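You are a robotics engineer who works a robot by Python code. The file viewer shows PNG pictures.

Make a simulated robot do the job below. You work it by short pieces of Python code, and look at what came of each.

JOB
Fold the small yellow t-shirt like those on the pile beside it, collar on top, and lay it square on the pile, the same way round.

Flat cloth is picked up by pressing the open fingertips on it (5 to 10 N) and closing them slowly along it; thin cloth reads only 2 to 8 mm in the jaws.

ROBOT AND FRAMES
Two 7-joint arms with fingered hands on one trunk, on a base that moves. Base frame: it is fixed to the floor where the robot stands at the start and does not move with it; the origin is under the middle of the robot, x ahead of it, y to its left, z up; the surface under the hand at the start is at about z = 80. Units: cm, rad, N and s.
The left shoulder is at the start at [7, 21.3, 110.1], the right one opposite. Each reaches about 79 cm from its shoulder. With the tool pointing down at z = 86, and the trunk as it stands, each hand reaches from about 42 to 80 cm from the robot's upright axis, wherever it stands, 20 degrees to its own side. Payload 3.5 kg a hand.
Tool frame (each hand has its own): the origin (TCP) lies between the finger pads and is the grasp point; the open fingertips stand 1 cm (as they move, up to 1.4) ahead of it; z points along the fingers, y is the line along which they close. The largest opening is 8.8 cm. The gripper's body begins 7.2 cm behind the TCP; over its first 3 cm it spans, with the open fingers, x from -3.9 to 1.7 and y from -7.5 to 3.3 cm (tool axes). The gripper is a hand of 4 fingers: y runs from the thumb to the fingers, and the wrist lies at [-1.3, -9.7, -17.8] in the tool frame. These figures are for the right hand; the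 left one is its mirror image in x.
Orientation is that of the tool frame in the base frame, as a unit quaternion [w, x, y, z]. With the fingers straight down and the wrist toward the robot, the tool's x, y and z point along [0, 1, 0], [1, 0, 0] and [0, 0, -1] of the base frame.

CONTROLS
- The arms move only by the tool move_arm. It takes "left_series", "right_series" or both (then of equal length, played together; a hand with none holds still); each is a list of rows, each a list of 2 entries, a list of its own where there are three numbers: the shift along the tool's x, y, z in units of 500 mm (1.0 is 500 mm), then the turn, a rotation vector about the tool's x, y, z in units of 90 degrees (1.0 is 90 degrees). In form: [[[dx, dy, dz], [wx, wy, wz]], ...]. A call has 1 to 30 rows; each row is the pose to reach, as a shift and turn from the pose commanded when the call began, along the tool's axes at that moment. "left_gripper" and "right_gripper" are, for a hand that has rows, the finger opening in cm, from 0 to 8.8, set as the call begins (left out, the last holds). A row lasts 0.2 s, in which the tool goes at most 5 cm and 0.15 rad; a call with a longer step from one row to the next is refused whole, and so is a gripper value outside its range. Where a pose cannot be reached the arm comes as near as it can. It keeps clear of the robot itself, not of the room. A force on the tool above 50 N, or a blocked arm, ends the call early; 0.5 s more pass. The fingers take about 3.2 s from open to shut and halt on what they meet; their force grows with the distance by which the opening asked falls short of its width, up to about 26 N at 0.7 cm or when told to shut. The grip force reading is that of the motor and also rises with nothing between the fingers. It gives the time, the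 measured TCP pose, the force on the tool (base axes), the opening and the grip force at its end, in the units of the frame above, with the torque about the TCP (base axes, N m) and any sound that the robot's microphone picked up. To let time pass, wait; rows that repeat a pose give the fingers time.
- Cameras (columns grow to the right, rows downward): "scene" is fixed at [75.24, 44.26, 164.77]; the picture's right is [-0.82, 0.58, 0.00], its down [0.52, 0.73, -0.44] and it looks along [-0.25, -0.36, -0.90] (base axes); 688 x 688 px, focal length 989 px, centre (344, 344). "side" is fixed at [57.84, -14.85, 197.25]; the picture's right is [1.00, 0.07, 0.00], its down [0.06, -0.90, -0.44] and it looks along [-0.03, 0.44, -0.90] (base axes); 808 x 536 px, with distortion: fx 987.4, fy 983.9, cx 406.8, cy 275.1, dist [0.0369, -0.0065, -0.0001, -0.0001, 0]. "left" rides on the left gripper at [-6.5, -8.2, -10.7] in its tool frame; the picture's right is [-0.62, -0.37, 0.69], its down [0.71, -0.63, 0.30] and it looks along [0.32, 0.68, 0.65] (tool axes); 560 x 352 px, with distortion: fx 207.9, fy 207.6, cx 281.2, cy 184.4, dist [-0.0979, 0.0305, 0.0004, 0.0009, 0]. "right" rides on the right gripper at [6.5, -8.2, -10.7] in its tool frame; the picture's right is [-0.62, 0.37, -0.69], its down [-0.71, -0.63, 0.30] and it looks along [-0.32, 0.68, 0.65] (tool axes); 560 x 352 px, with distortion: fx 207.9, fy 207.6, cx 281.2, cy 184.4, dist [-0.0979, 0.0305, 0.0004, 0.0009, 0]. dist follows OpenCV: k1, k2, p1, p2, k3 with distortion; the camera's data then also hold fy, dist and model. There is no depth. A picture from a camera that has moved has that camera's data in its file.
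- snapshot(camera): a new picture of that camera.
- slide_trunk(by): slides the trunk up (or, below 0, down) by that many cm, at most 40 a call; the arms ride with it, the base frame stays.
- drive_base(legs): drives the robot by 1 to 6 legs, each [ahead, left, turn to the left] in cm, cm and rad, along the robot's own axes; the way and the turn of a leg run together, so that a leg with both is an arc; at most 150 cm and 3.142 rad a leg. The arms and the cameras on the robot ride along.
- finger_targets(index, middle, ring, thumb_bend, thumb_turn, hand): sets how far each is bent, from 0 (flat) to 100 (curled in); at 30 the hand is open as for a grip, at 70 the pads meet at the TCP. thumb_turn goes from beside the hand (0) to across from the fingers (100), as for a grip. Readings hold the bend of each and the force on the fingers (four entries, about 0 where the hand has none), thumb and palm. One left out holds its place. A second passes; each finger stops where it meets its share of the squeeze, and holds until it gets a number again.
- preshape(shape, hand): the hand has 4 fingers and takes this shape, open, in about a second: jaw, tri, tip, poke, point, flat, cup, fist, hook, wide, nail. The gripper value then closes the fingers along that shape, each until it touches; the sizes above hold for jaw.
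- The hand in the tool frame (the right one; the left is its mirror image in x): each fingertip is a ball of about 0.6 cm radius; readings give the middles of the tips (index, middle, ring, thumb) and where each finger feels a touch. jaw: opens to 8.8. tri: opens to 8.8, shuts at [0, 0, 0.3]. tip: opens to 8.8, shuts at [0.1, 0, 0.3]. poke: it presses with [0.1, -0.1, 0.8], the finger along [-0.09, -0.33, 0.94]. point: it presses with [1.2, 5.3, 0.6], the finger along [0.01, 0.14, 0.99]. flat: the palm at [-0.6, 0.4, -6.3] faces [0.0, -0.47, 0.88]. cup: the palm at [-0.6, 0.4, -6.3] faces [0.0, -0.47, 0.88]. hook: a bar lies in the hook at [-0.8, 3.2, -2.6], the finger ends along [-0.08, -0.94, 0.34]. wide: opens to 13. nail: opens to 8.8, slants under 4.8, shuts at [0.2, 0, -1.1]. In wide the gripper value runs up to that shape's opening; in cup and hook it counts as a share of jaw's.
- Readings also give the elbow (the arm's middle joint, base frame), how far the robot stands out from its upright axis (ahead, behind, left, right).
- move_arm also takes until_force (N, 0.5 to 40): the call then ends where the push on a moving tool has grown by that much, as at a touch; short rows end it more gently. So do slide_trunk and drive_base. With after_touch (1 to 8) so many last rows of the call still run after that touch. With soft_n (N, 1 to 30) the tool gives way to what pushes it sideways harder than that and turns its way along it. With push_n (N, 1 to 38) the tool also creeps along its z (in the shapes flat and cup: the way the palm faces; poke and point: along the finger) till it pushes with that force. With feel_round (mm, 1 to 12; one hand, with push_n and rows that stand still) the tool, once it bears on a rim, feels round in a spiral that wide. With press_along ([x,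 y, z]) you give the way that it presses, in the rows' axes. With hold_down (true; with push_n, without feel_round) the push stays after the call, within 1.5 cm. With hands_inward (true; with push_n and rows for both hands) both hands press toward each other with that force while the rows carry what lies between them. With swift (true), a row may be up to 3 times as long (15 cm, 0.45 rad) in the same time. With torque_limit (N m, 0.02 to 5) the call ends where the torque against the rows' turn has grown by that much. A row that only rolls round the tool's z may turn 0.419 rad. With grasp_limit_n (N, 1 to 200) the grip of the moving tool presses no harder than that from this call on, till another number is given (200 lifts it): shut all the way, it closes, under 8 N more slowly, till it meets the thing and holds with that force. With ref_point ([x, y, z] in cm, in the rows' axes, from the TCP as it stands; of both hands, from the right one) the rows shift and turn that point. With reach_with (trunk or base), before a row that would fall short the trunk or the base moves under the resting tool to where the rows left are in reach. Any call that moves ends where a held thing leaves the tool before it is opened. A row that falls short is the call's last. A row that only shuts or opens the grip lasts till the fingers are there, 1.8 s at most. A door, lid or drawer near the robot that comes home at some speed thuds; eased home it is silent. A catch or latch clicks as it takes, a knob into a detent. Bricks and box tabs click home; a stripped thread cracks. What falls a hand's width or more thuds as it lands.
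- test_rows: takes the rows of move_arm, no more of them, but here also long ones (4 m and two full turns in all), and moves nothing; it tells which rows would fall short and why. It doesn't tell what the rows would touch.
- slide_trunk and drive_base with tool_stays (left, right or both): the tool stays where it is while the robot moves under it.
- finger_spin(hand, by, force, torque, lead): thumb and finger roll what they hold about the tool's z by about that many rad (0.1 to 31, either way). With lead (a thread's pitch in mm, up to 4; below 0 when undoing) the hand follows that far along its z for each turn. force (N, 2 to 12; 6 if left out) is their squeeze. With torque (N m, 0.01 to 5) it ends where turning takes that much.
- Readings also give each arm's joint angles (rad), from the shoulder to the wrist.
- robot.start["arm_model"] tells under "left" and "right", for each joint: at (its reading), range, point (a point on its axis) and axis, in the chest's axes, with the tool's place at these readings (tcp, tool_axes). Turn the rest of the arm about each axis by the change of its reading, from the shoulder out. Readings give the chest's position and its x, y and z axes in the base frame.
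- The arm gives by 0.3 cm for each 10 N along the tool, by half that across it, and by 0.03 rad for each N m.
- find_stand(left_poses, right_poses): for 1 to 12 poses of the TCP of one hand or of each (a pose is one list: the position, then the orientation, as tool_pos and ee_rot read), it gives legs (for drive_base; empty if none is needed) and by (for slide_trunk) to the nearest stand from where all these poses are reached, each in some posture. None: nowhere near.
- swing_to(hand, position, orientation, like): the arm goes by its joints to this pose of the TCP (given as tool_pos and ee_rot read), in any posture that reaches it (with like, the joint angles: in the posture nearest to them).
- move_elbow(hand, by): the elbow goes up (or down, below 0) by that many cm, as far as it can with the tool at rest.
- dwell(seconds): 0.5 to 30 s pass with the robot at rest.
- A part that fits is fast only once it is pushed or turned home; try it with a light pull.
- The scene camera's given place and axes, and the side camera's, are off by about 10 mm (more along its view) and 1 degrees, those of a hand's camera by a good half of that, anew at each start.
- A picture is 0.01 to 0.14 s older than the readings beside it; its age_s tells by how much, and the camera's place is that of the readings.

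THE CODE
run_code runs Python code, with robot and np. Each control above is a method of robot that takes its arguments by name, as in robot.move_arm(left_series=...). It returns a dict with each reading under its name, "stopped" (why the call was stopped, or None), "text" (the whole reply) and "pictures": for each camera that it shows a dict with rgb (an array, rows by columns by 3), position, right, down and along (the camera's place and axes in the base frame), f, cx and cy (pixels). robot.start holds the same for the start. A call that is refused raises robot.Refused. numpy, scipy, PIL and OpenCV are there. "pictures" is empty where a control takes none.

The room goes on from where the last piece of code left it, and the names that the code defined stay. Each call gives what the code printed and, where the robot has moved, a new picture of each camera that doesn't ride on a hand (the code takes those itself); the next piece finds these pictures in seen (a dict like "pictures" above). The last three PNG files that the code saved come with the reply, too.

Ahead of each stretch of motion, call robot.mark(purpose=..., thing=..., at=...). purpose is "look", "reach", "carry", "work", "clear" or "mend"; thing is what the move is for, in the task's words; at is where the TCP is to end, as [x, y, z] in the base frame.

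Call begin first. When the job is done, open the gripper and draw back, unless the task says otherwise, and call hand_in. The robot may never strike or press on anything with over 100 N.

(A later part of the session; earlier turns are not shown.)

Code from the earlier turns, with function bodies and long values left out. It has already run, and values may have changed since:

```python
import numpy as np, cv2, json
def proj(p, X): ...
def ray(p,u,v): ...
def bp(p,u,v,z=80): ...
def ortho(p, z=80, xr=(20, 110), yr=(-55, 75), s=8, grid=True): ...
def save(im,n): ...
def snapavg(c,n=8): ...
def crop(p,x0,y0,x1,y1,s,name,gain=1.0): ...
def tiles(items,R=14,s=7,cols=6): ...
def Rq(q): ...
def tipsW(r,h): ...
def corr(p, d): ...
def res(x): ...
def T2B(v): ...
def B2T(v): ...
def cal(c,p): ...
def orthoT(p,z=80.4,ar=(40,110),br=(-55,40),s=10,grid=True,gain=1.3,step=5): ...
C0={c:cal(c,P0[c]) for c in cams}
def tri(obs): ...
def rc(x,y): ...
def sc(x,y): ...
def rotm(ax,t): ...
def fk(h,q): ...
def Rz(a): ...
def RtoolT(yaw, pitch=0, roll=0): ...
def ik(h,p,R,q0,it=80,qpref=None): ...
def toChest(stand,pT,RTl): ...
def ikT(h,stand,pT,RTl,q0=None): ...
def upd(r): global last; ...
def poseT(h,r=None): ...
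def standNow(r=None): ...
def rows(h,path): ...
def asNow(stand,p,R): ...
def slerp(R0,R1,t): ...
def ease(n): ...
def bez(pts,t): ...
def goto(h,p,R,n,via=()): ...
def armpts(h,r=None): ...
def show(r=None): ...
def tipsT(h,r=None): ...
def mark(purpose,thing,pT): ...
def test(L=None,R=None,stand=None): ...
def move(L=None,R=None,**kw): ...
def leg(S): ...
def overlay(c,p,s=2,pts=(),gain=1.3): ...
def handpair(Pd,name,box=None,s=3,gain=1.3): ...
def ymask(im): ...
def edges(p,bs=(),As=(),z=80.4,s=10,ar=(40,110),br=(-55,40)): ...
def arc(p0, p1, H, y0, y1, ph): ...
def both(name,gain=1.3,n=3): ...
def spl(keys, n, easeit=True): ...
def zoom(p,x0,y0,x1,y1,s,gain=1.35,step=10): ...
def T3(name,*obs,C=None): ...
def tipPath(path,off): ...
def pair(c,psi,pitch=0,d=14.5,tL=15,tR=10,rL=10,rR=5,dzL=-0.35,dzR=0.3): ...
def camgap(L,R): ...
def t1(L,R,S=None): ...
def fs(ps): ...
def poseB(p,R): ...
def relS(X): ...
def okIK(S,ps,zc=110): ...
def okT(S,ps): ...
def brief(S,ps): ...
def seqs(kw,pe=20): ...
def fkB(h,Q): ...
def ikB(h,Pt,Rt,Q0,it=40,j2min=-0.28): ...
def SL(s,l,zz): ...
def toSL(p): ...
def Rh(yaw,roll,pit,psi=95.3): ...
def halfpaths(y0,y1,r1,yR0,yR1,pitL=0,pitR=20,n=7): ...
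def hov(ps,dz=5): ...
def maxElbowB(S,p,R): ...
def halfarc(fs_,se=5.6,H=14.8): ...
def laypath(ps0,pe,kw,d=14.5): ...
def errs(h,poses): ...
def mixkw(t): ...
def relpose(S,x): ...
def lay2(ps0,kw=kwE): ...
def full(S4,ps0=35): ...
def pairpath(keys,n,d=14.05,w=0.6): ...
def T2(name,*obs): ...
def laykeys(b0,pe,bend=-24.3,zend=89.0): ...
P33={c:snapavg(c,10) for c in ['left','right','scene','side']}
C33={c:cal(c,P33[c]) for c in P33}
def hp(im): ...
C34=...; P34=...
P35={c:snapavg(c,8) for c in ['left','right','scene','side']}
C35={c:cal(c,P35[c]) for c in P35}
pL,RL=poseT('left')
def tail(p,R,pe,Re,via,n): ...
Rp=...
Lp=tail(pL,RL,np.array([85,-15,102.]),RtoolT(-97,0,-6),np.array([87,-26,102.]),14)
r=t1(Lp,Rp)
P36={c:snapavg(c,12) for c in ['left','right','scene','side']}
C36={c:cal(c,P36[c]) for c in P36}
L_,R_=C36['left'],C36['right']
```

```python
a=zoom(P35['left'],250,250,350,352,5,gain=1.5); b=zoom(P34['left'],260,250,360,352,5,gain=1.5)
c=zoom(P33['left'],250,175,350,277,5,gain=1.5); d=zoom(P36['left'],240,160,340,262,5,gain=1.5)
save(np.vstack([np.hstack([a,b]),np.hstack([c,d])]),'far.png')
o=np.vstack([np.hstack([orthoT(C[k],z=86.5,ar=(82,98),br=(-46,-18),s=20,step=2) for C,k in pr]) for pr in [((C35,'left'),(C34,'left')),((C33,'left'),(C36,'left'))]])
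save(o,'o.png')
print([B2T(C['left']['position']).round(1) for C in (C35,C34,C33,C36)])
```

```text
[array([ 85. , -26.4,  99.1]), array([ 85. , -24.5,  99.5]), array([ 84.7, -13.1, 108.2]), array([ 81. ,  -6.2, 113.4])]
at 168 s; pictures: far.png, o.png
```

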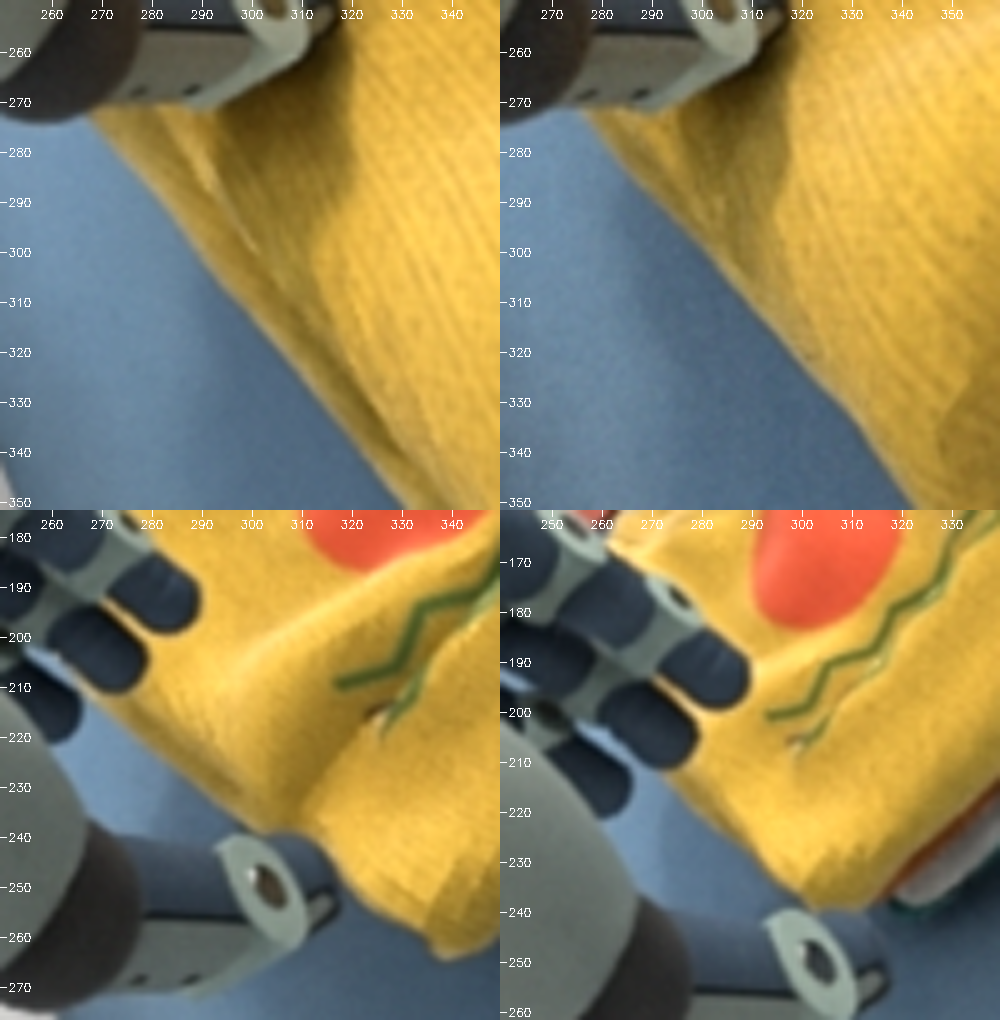

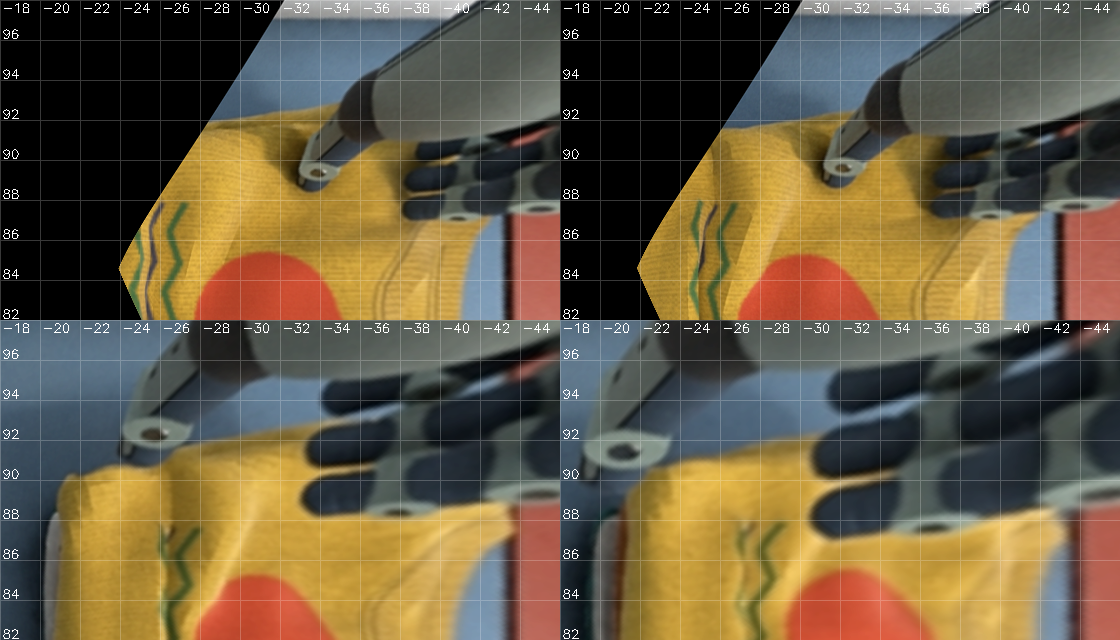

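```python
Lp=goto('left',np.array([94.8,-35.0,93.0]),RtoolT(-89,0,3),11,via=[np.array([91,-28,101.])])
Rp=goto('right',np.array([66.0,-35.8,87.0]),RtoolT(0,0,8),11,via=[np.array([65,-40,97.])])
ext=[(np.array([95.8,-35.6,85.6]),RtoolT(-89,0,3)),(np.array([92.3,-35.6,85.6]),RtoolT(-89,0,3))]
extR=[(np.array([66.2,-35.8,86.1]),RtoolT(0,0,8)),(np.array([69.8,-35.8,86.1]),RtoolT(0,0,8))]
r=t1(Lp+ext,Rp+extR); print(r)
if r.startswith('every'):
    mark('mend','yellow t-shirt',Lp[-1][0])
    move(Lp,Rp,until_force=None) if False else move(Lp,Rp); show()
    P37=both('h.png',n=6); C37={c:cal(c,P37[c]) for c in P37}
    o=np.hstack([orthoT(C37['left'],z=86.4,ar=(66,98),br=(-50,-15),s=16,step=2),orthoT(C37['right'],z=86.4,ar=(66,98),br=(-50,-15),s=16,step=2)])
    save(o,'o.png')
```

```text
every row is in reach
t 171.2 stopped None stand [ 38.5  -1.8 -36.5 110.1]
left p [ 94.81 -35.04  93.08] y [ 0.02 -1.    0.01] z [ 0.05 -0.01 -1.  ] F [-0.2  0.6 -0.4] w 3.76 gf 0.2 ff [0.0, 0.0, 0.1, 0.0, 0.0, 0.1]
   tips [[-0.5, 2.43, 0.44], [0.94, 2.52, 0.32], [2.27, 2.52, -0.01], [0.05, -2.59, 0.37]] q [2.06, 0.19, 0.64, 1.14, 0.2, -0.52, -1.07] elbow [ 81.  -2. 122.] j5 [ 91. -20. 115.]
right p [ 65.97 -35.86  86.98] y [ 1. -0.  0.] z [ 0.    0.13 -0.99] F [-0.1 -0.3  0.5] w 3.84 gf 0.1 ff [0.1, 0.1, 0.0, 0.0, 0.0, 0.1]
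   tips [[0.51, 2.54, 0.41], [-1.0, 2.55, 0.25], [-2.35, 2.54, 0.03], [0.0, -2.51, 0.25]] q [2.31, 0.7, 0.57, 2.28, 0.31, 0.21, -0.83] elbow [ 36. -49. 124.] j5 [ 52. -41. 111.]
at 171 s; pictures: scene, side, h.png, o.png
```

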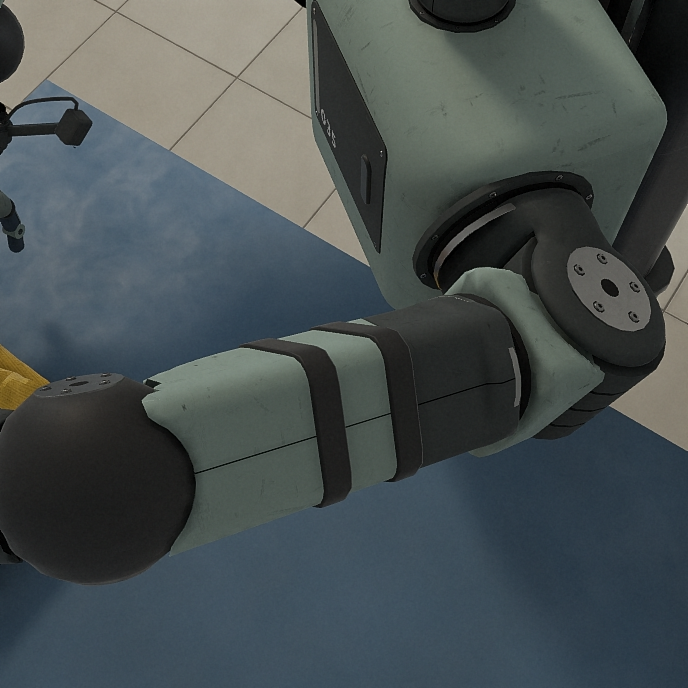

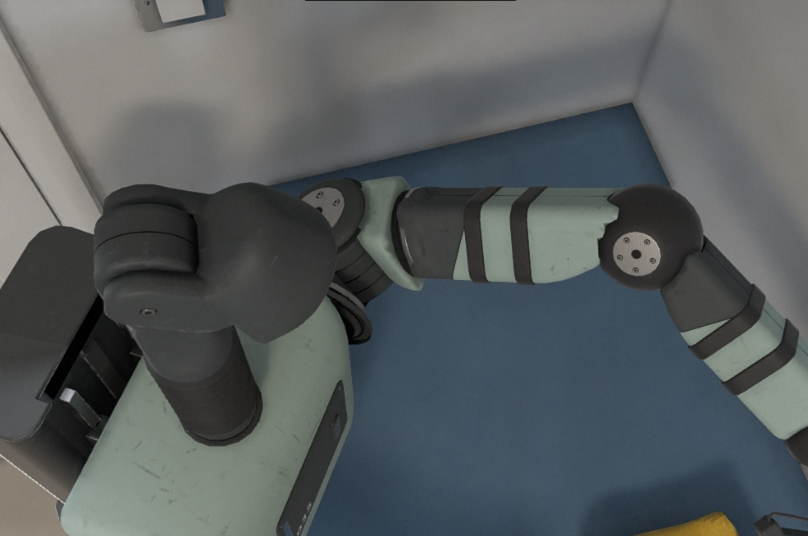

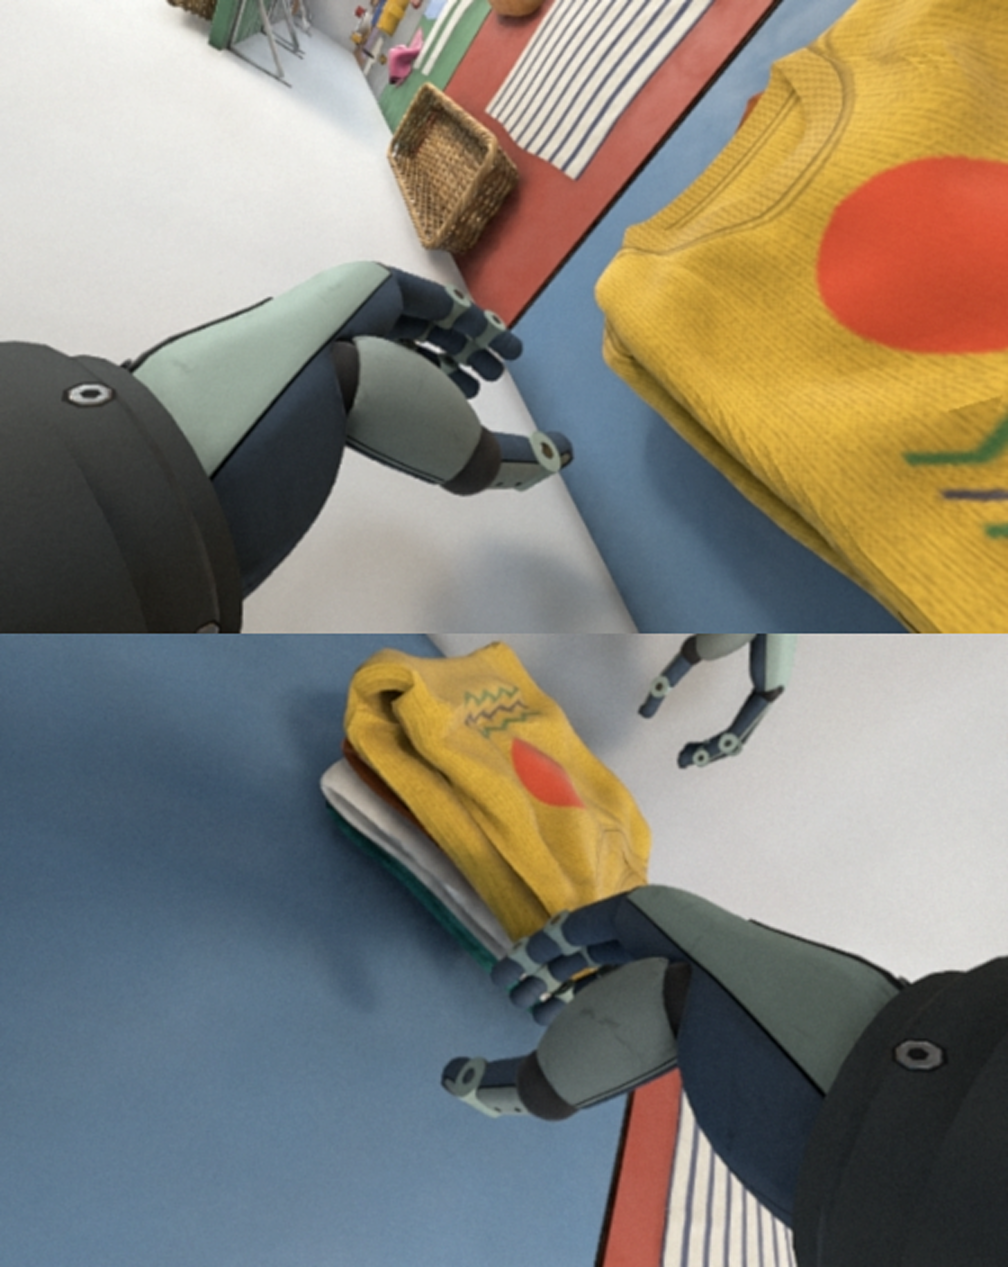

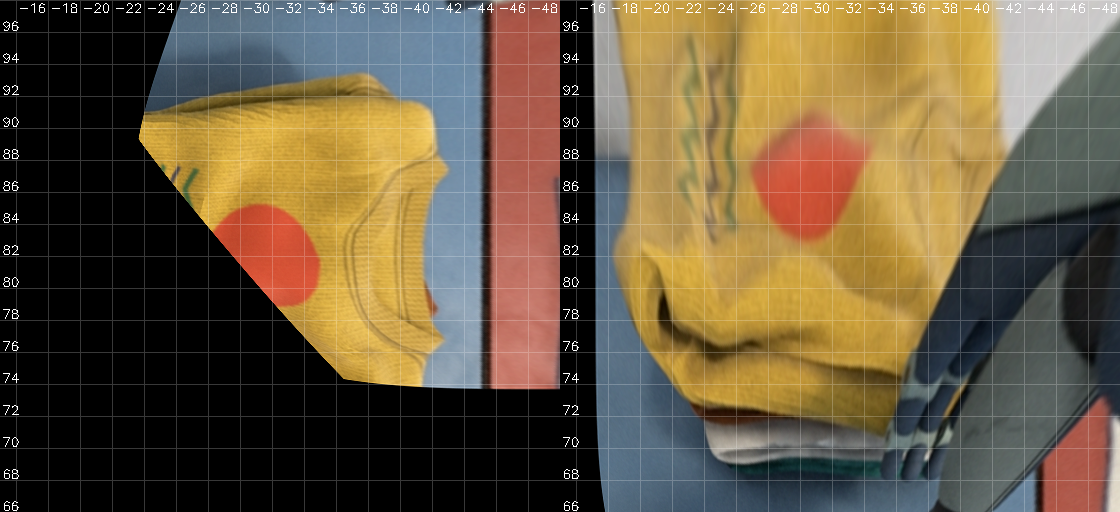

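```python
pL,RL=poseT('left'); pR,RR=poseT('right')
RL2=RtoolT(-89,0,3); RR2=RtoolT(0,0,8)
kl=[(95.1,-34.9,91.8),(95.5,-34.8,89.4),(95.6,-34.7,87.0),(95.2,-34.7,85.8),(94.5,-34.7,85.55),(93.9,-34.7,85.55),(93.3,-34.7,85.55),(92.8,-34.7,85.6),(92.45,-34.7,85.7),(92.3,-34.7,85.75)]
kr=[(66.0,-35.8,86.9),(66.1,-35.8,86.6),(66.3,-35.8,86.3),(66.7,-35.8,86.1),(67.3,-35.8,86.05),(67.95,-35.8,86.05),(68.6,-35.8,86.05),(69.15,-35.8,86.1),(69.55,-35.8,86.2),(69.7,-35.8,86.25)]
Lp=[(np.array(k),RL2) for k in kl]; Rp=[(np.array(k),RR2) for k in kr]
r=t1(Lp,Rp); print(r)
if r.startswith('every'):
    mark('mend','yellow t-shirt',Lp[-1][0])
    move(Lp,Rp); show(); print(tipsT('left').round(1),tipsT('right').round(1))
    P38=both('h.png',n=6); C38={c:cal(c,P38[c]) for c in P38}
    o=np.hstack([orthoT(C38['left'],z=86.4,ar=(66,98),br=(-50,-15),s=16,step=2),orthoT(C38['right'],z=86.4,ar=(66,98),br=(-50,-15),s=16,step=2)])
    save(o,'o.png')
```

```text
every row is in reach
t 173.7 stopped None stand [ 38.5  -1.8 -36.5 110. ]
left p [ 92.42 -34.65  85.78] y [ 0.02 -1.   -0.  ] z [ 0.06  0.   -1.  ] F [ 3.1  0.5 -0.2] w 3.76 gf 0.1 ff [0.7, 0.0, 0.0, 0.0, 0.0, 0.0]
   tips [[-0.4, 2.49, 0.26], [0.94, 2.52, 0.32], [2.27, 2.52, -0.01], [0.05, -2.59, 0.37]] q [1.96, 0.2, 0.65, 1.25, 0.19, -0.33, -1.1] elbow [ 82.  -2. 119.] j5 [ 90. -20. 108.]
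right p [ 69.66 -35.85  86.25] y [ 1. -0. -0.] z [-0.    0.14 -0.99] F [-3.5 -0.2  0.4] w 3.72 gf 0.0 ff [0.0, 0.0, 0.0, 0.0, 0.0, 0.0]
   tips [[0.51, 2.54, 0.41], [-0.99, 2.32, 0.26], [-2.27, 2.47, 0.03], [0.0, -2.51, 0.25]] q [2.23, 0.59, 0.62, 2.14, 0.29, 0.16, -0.79] elbow [ 40. -48. 124.] j5 [ 56. -41. 110.]
[[ 92.1 -37.1  85.5]
 [ 93.4 -37.2  85.5]
 [ 94.7 -37.1  85.9]
 [ 92.4 -32.1  85.4]] [[ 72.2 -35.3  85.9]
 [ 72.  -36.8  85.8]
 [ 72.1 -38.1  85.9]
 [ 67.2 -35.8  86. ]]
at 174 s; pictures: scene, side, h.png, o.png
```

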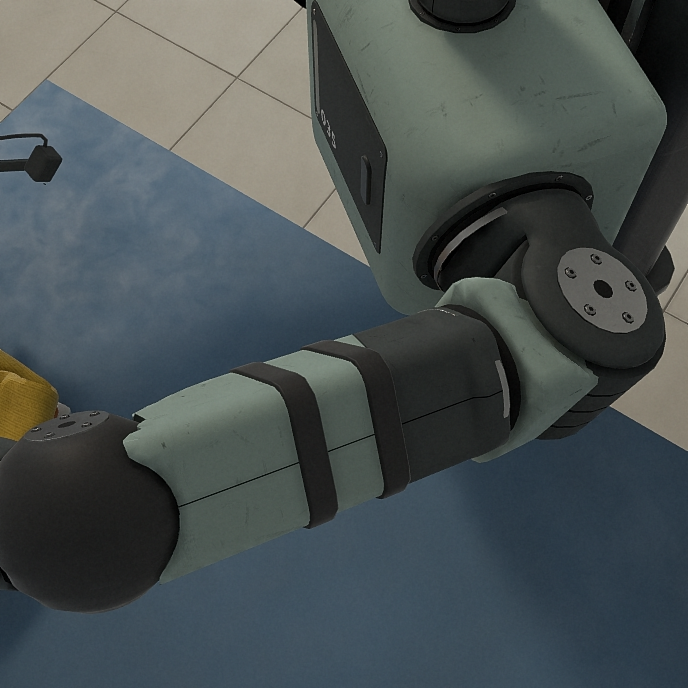

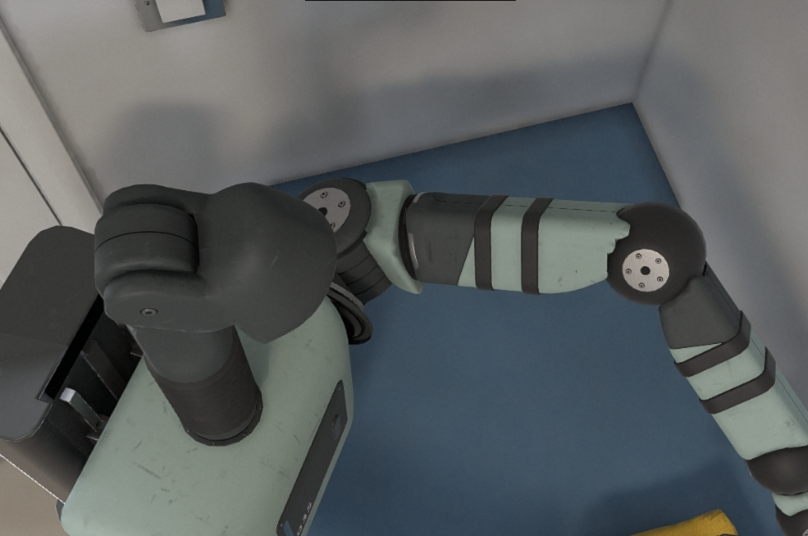

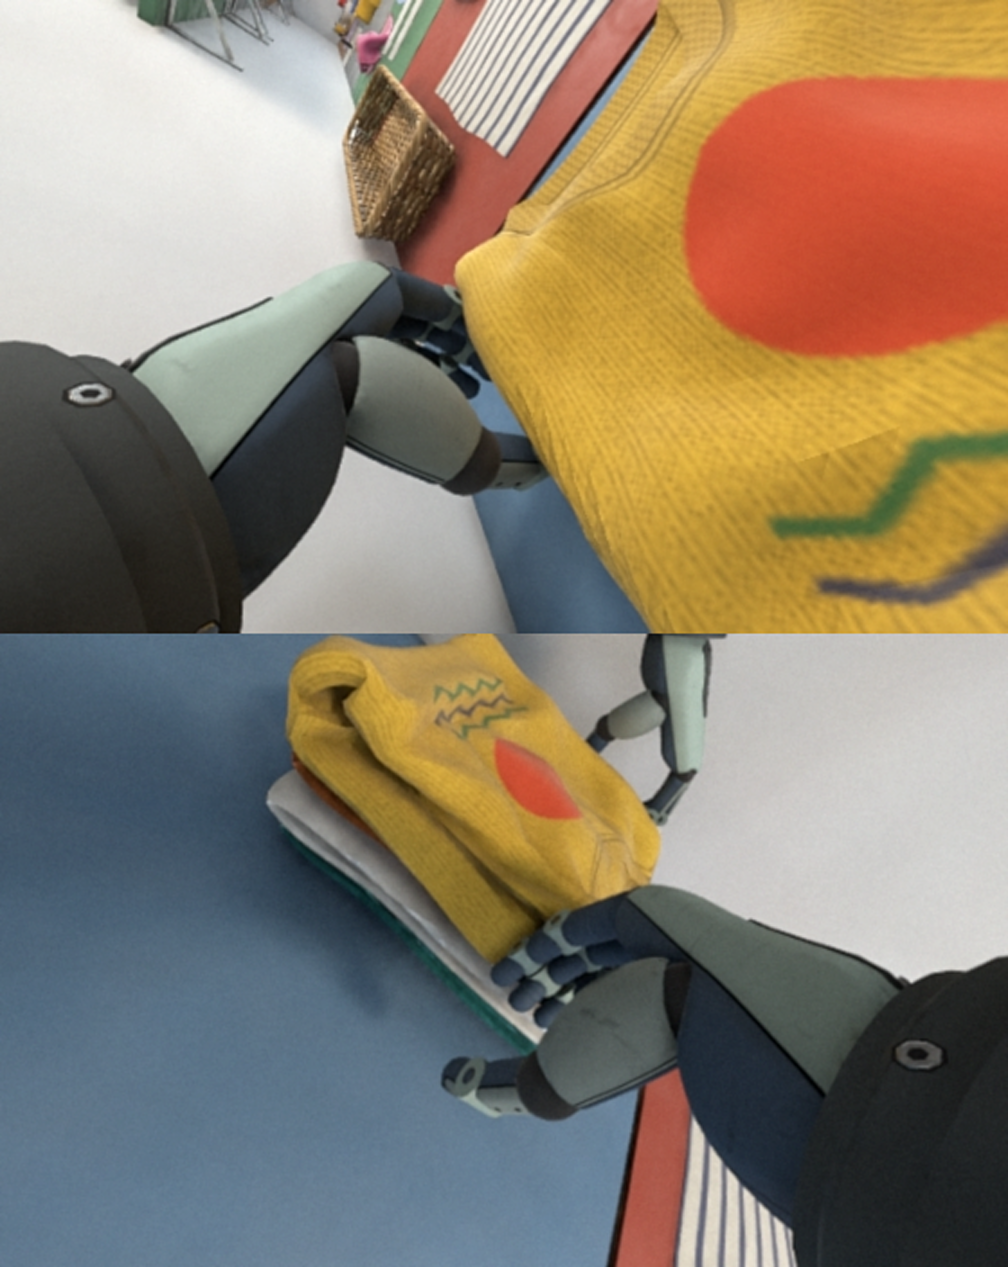

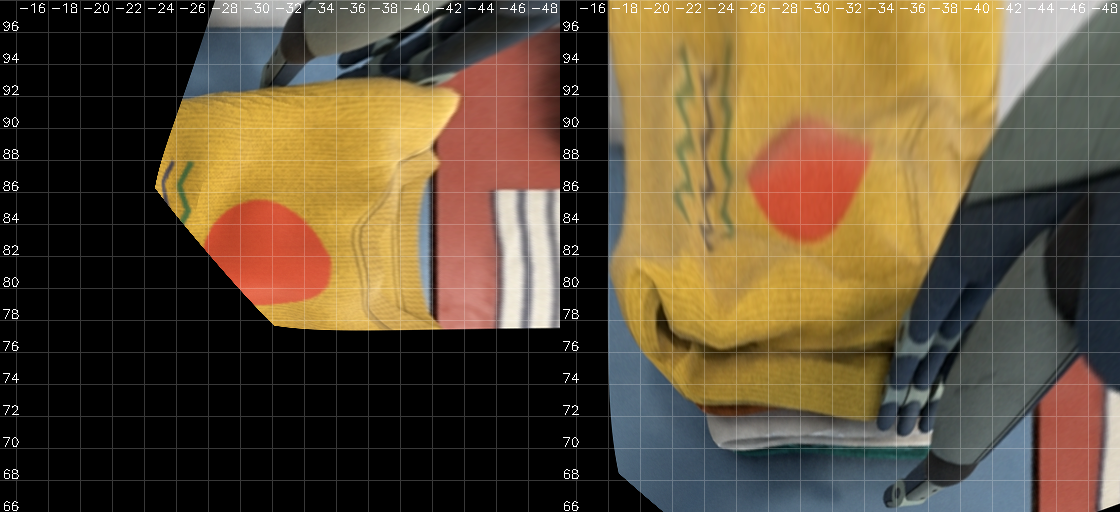

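```python
pL,RL=poseT('left'); pR,RR=poseT('right')
def away(p,R,out,pe,Re,via,n):
    o=np.array(out,float)
    a=[(p+0.25*o,R),(p+0.65*o+[0,0,0.1],R),(p+o+[0,0,0.9],R)]
    p0=a[-1][0]; ts=0.35*np.arange(1,n+1)/n+0.65*ease(n)
    return a+[(bez([p0,p0+0.25*o+[0,0,6],via,pe],t),slerp(R,Re,t)) for t in ts]
Lp=away(pL,RL,(2.6,0,0),np.array([94.0,-27,103.]),RtoolT(-92,0,3),np.array([95,-32,100.]),10)
Rp=away(pR,RR,(-2.8,0,0),np.array([65,-48,102.]),RtoolT(0,0,5),np.array([65,-41,99.]),10)
r=t1(Lp,Rp); print(r)
if r.startswith('every'):
    mark('clear','yellow t-shirt',Lp[-1][0])
    move(Lp,Rp); show()
    P39=both('h.png',n=8); C39={c:cal(c,P39[c]) for c in P39}
    o=np.hstack([orthoT(C39['left'],z=86.4,ar=(66,98),br=(-50,-15),s=16,step=2),orthoT(C39['right'],z=86.4,ar=(66,98),br=(-50,-15),s=16,step=2)])
    save(o,'o.png')
    save(zoom(P39['right'],50,0,280,195,5,gain=1.5),'zr.png')
```

```text
every row is in reach
t 177.5 stopped None stand [ 38.5  -1.8 -36.5 110.1]
left p [ 93.87 -27.06 102.98] y [-0.04 -1.    0.  ] z [ 0.05 -0.   -1.  ] F [-0.1  0.  -0.5] w 3.76 gf 0.1 ff [0.1, 0.1, 0.0, 0.0, 0.0, 0.0]
   tips [[-0.48, 2.56, 0.34], [0.94, 2.52, 0.32], [2.27, 2.52, -0.01], [0.05, -2.59, 0.37]] q [2.39, 0.39, 0.6, 1.41, 0.25, -0.65, -1.13] elbow [ 79.   7. 129.] j5 [ 90. -12. 124.]
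right p [ 65.11 -47.91 102.  ] y [1.   0.01 0.01] z [ 0.01  0.08 -1.  ] F [-0.1  0.   0. ] w 3.8 gf 0.0 ff [0.0, 0.0, 0.0, 0.1, 0.1, 0.0]
   tips [[0.51, 2.54, 0.41], [-0.99, 2.48, 0.32], [-2.27, 2.47, 0.03], [0.0, -2.51, 0.25]] q [2.72, 0.83, 0.51, 1.95, 0.53, -0.42, -1.0] elbow [ 28. -46. 128.] j5 [ 50. -49. 124.]
at 178 s; pictures: scene, side, h.png, o.png, zr.png
```

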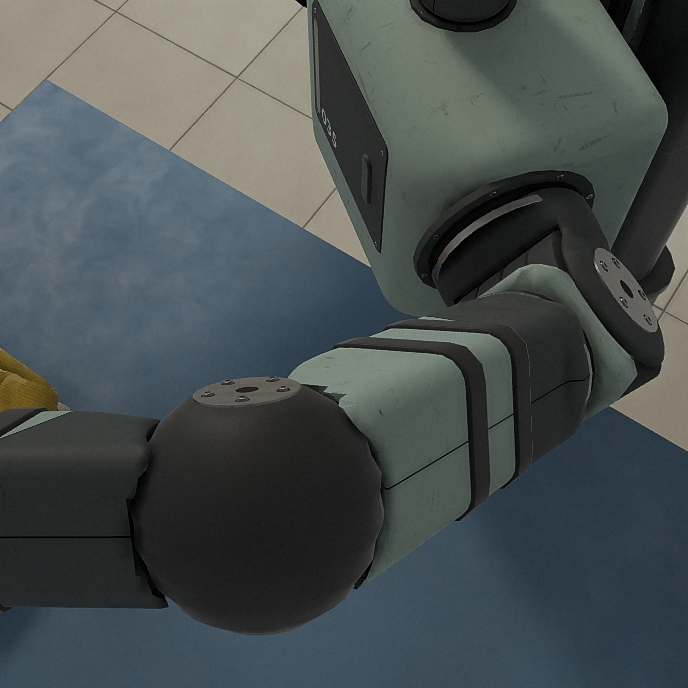

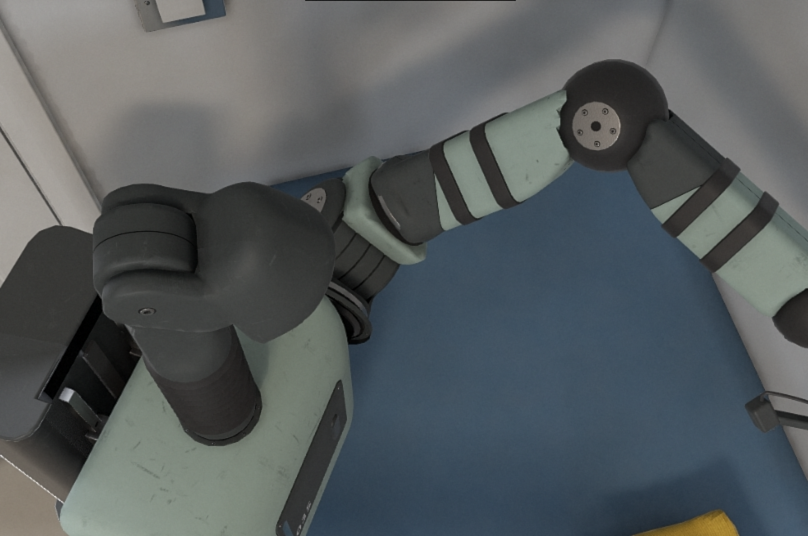

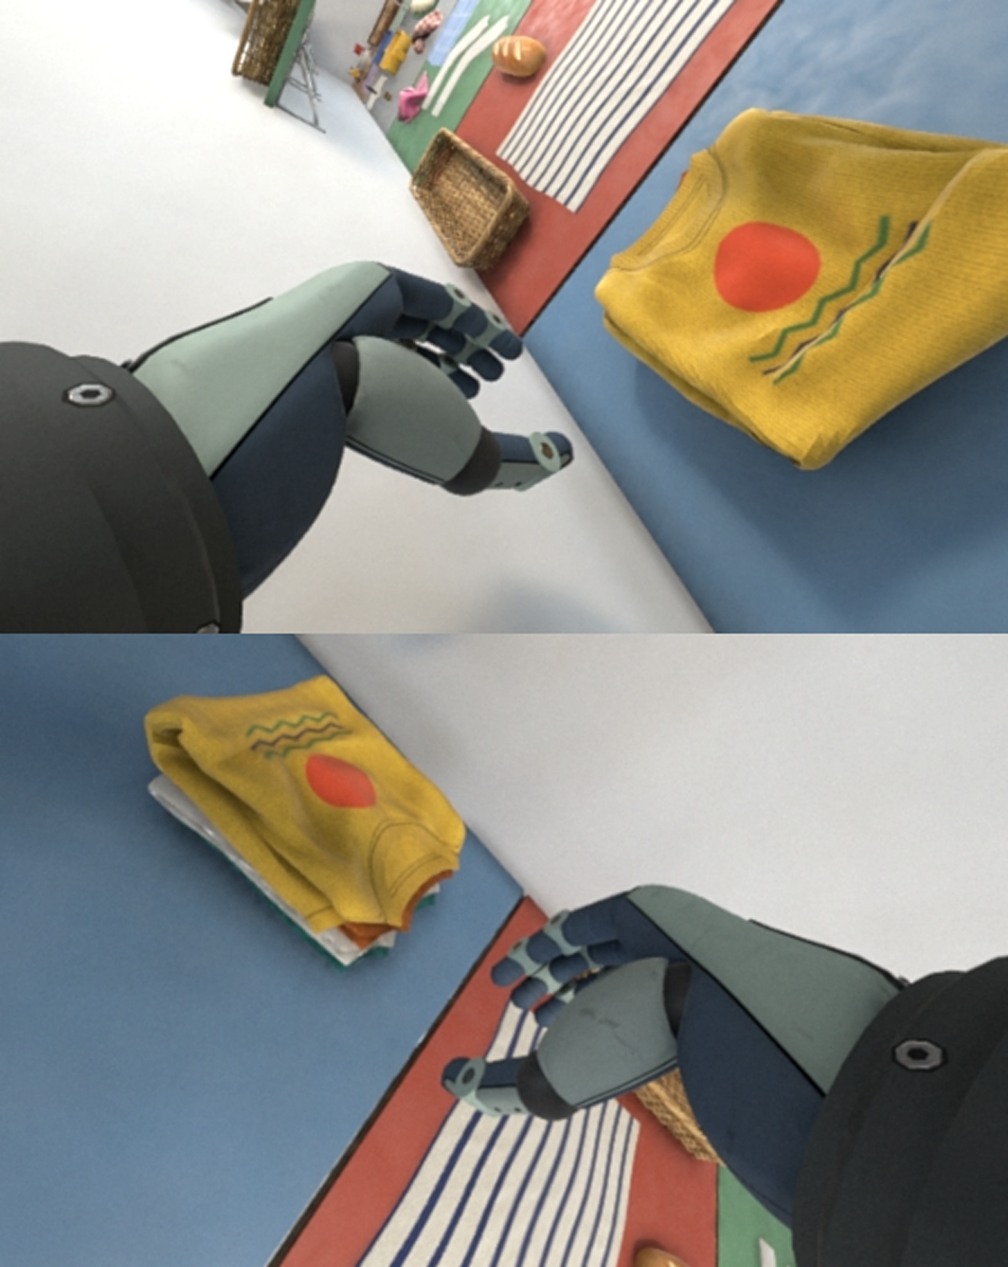

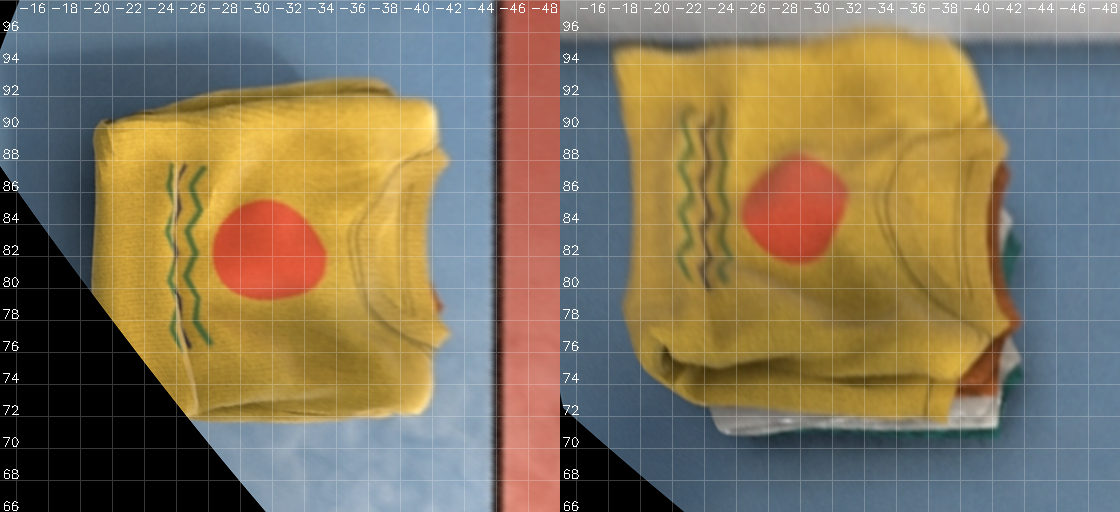

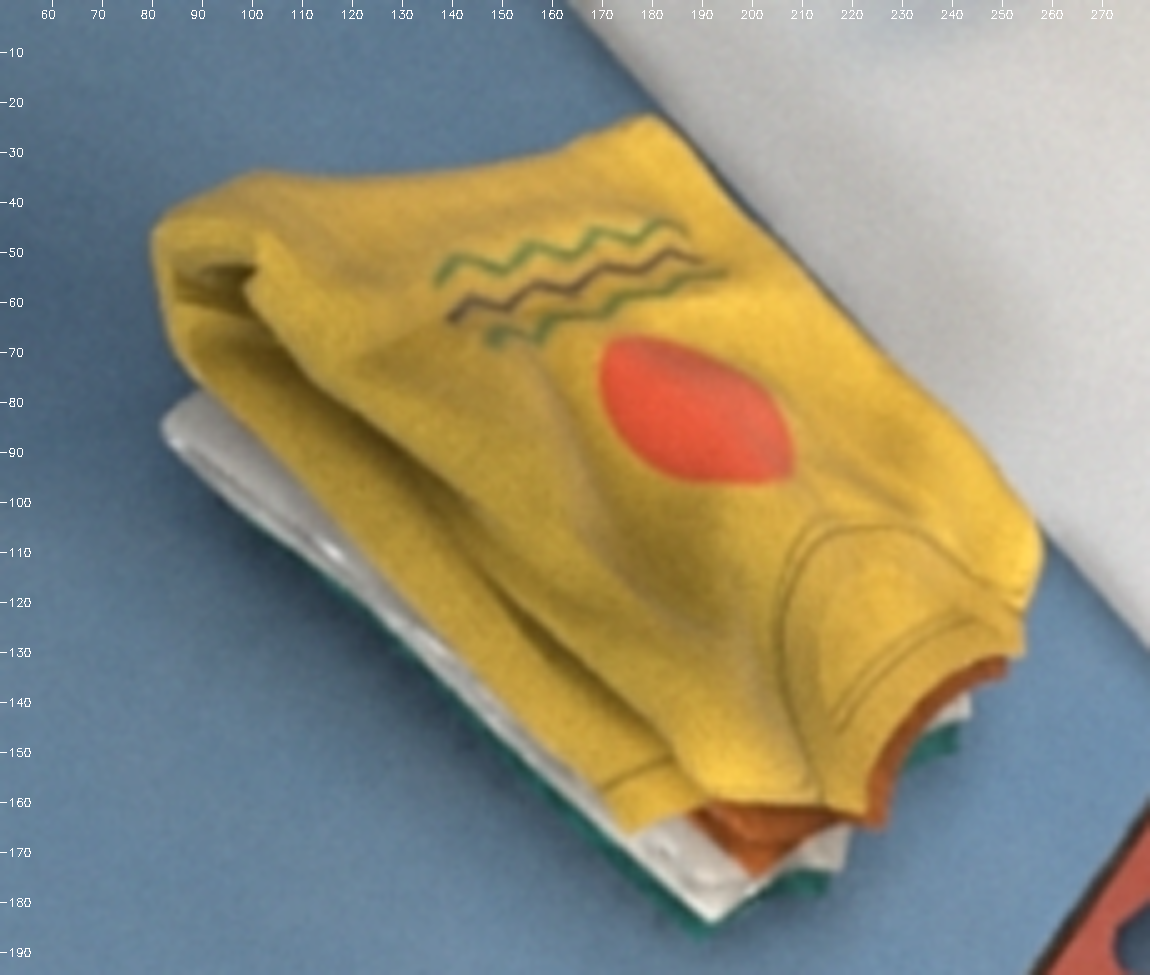

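```python
Lp=goto('left',np.array([83.,-14,104.]),RtoolT(-92,0,0),8)
Rp=goto('right',np.array([61.,-48,104.]),RtoolT(0,0,5),8)
r=t1(Lp,Rp); print(r)
if r.startswith('every'):
    mark('clear','yellow t-shirt',Lp[-1][0])
    move(Lp,Rp,left_gripper=8.0,right_gripper=8.0); show()
    P40=both('h.png',n=8); C40={c:cal(c,P40[c]) for c in P40}
    o=np.hstack([orthoT(C40['left'],z=87.5,ar=(66,98),br=(-50,-15),s=16,step=2),orthoT(C0['right'],z=85.8,ar=(66,98),br=(-50,-15),s=16,step=2)])
    save(o,'o.png')
```

```text
every row is in reach
t 179.6 stopped None stand [ 38.5  -1.8 -36.5 110.2]
left p [ 83.07 -14.06 104.01] y [-0.03 -1.   -0.  ] z [ 0.  0. -1.] F [ 0.1  0.4 -0.4] w 8.09 gf 0.1 ff [0.0, 0.1, 0.1, 0.0, 0.0, 0.0]
   tips [[-0.56, 4.6, 0.38], [0.95, 4.59, 0.44], [2.36, 4.58, 0.06], [-0.09, -4.67, 0.21]] q [2.83, 0.79, 0.55, 2.11, 0.48, -0.49, -1.11] elbow [ 76.  22. 130.] j5 [ 81.   1. 126.]
right p [ 60.98 -47.96 104.02] y [ 1.   -0.   -0.01] z [-0.01  0.09 -1.  ] F [ 0.2 -0.2  0.2] w 8.09 gf 0.2 ff [0.0, 0.0, 0.0, 0.0, 0.1, 0.0]
   tips [[0.49, 4.46, 0.38], [-1.03, 4.6, 0.33], [-2.49, 4.58, 0.13], [-0.11, -4.53, 0.25]] q [2.83, 0.98, 0.56, 2.01, 0.74, -0.47, -1.06] elbow [ 24. -47. 126.] j5 [ 46. -48. 126.]
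at 180 s; pictures: scene, side, h.png, o.png
```

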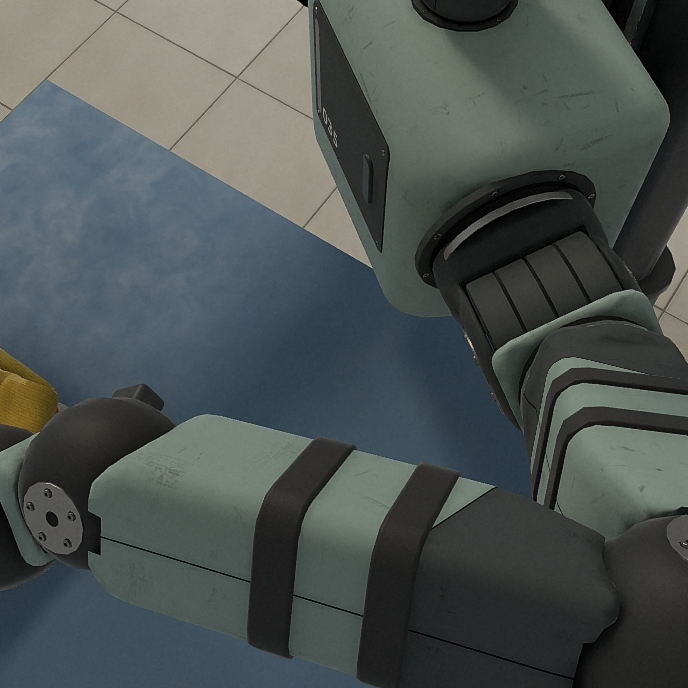

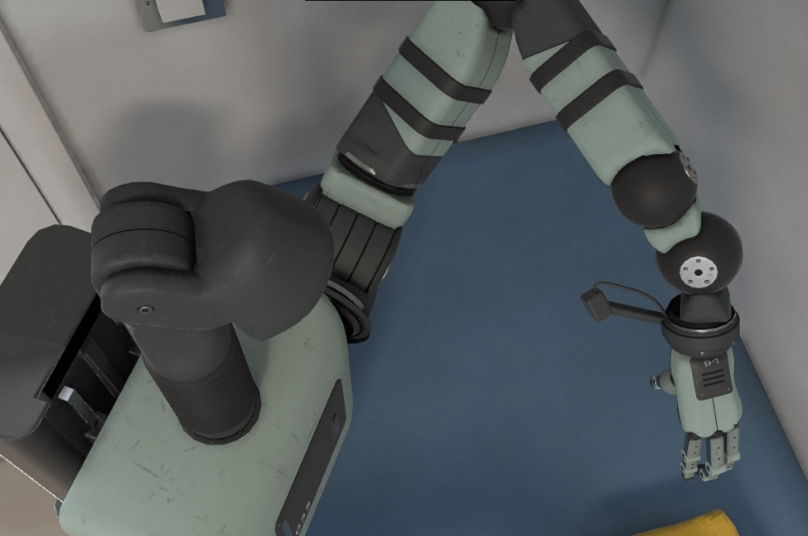

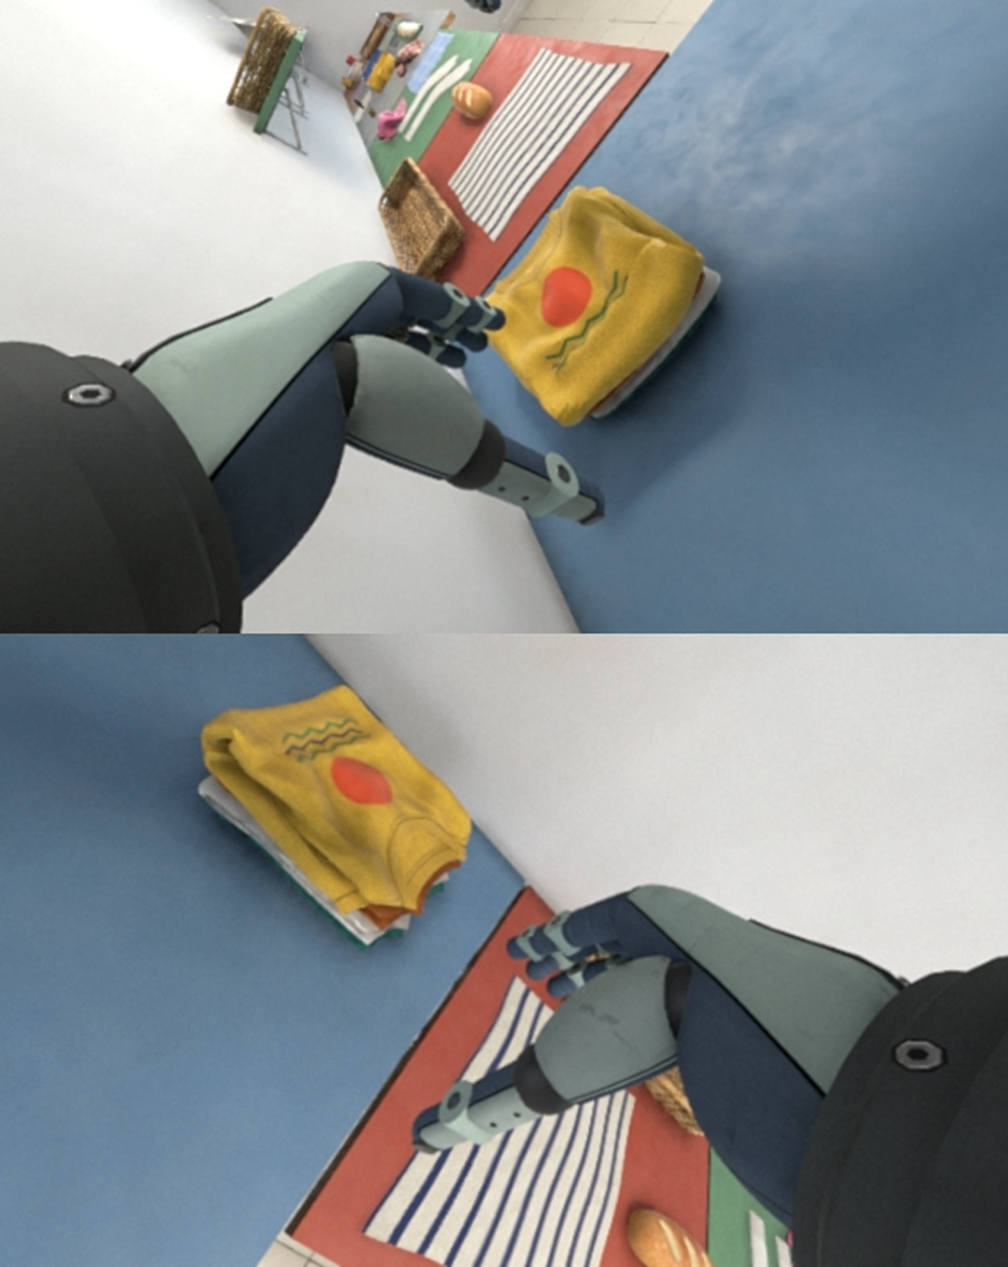

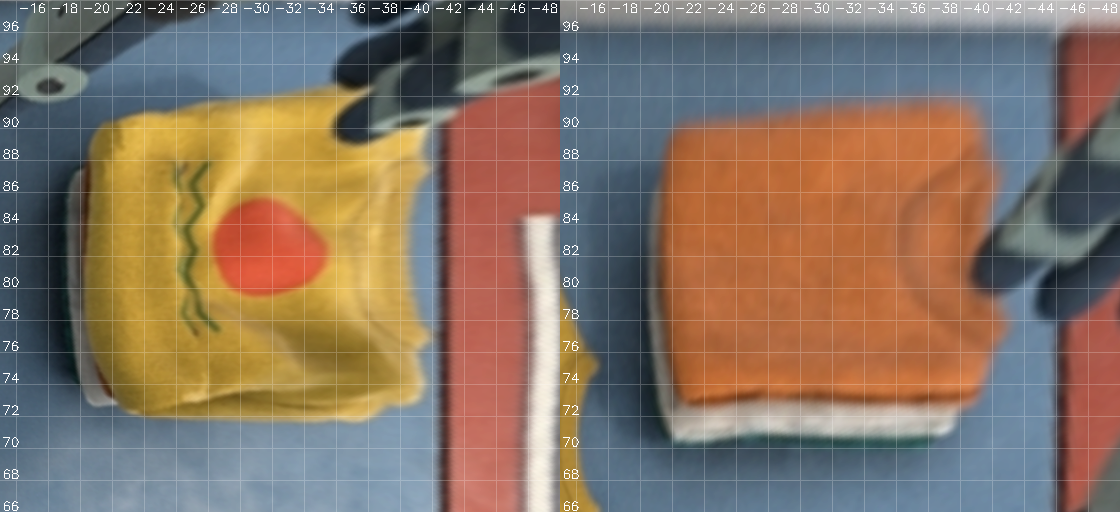

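Request:
hand_in()

```text
Handed in.
```

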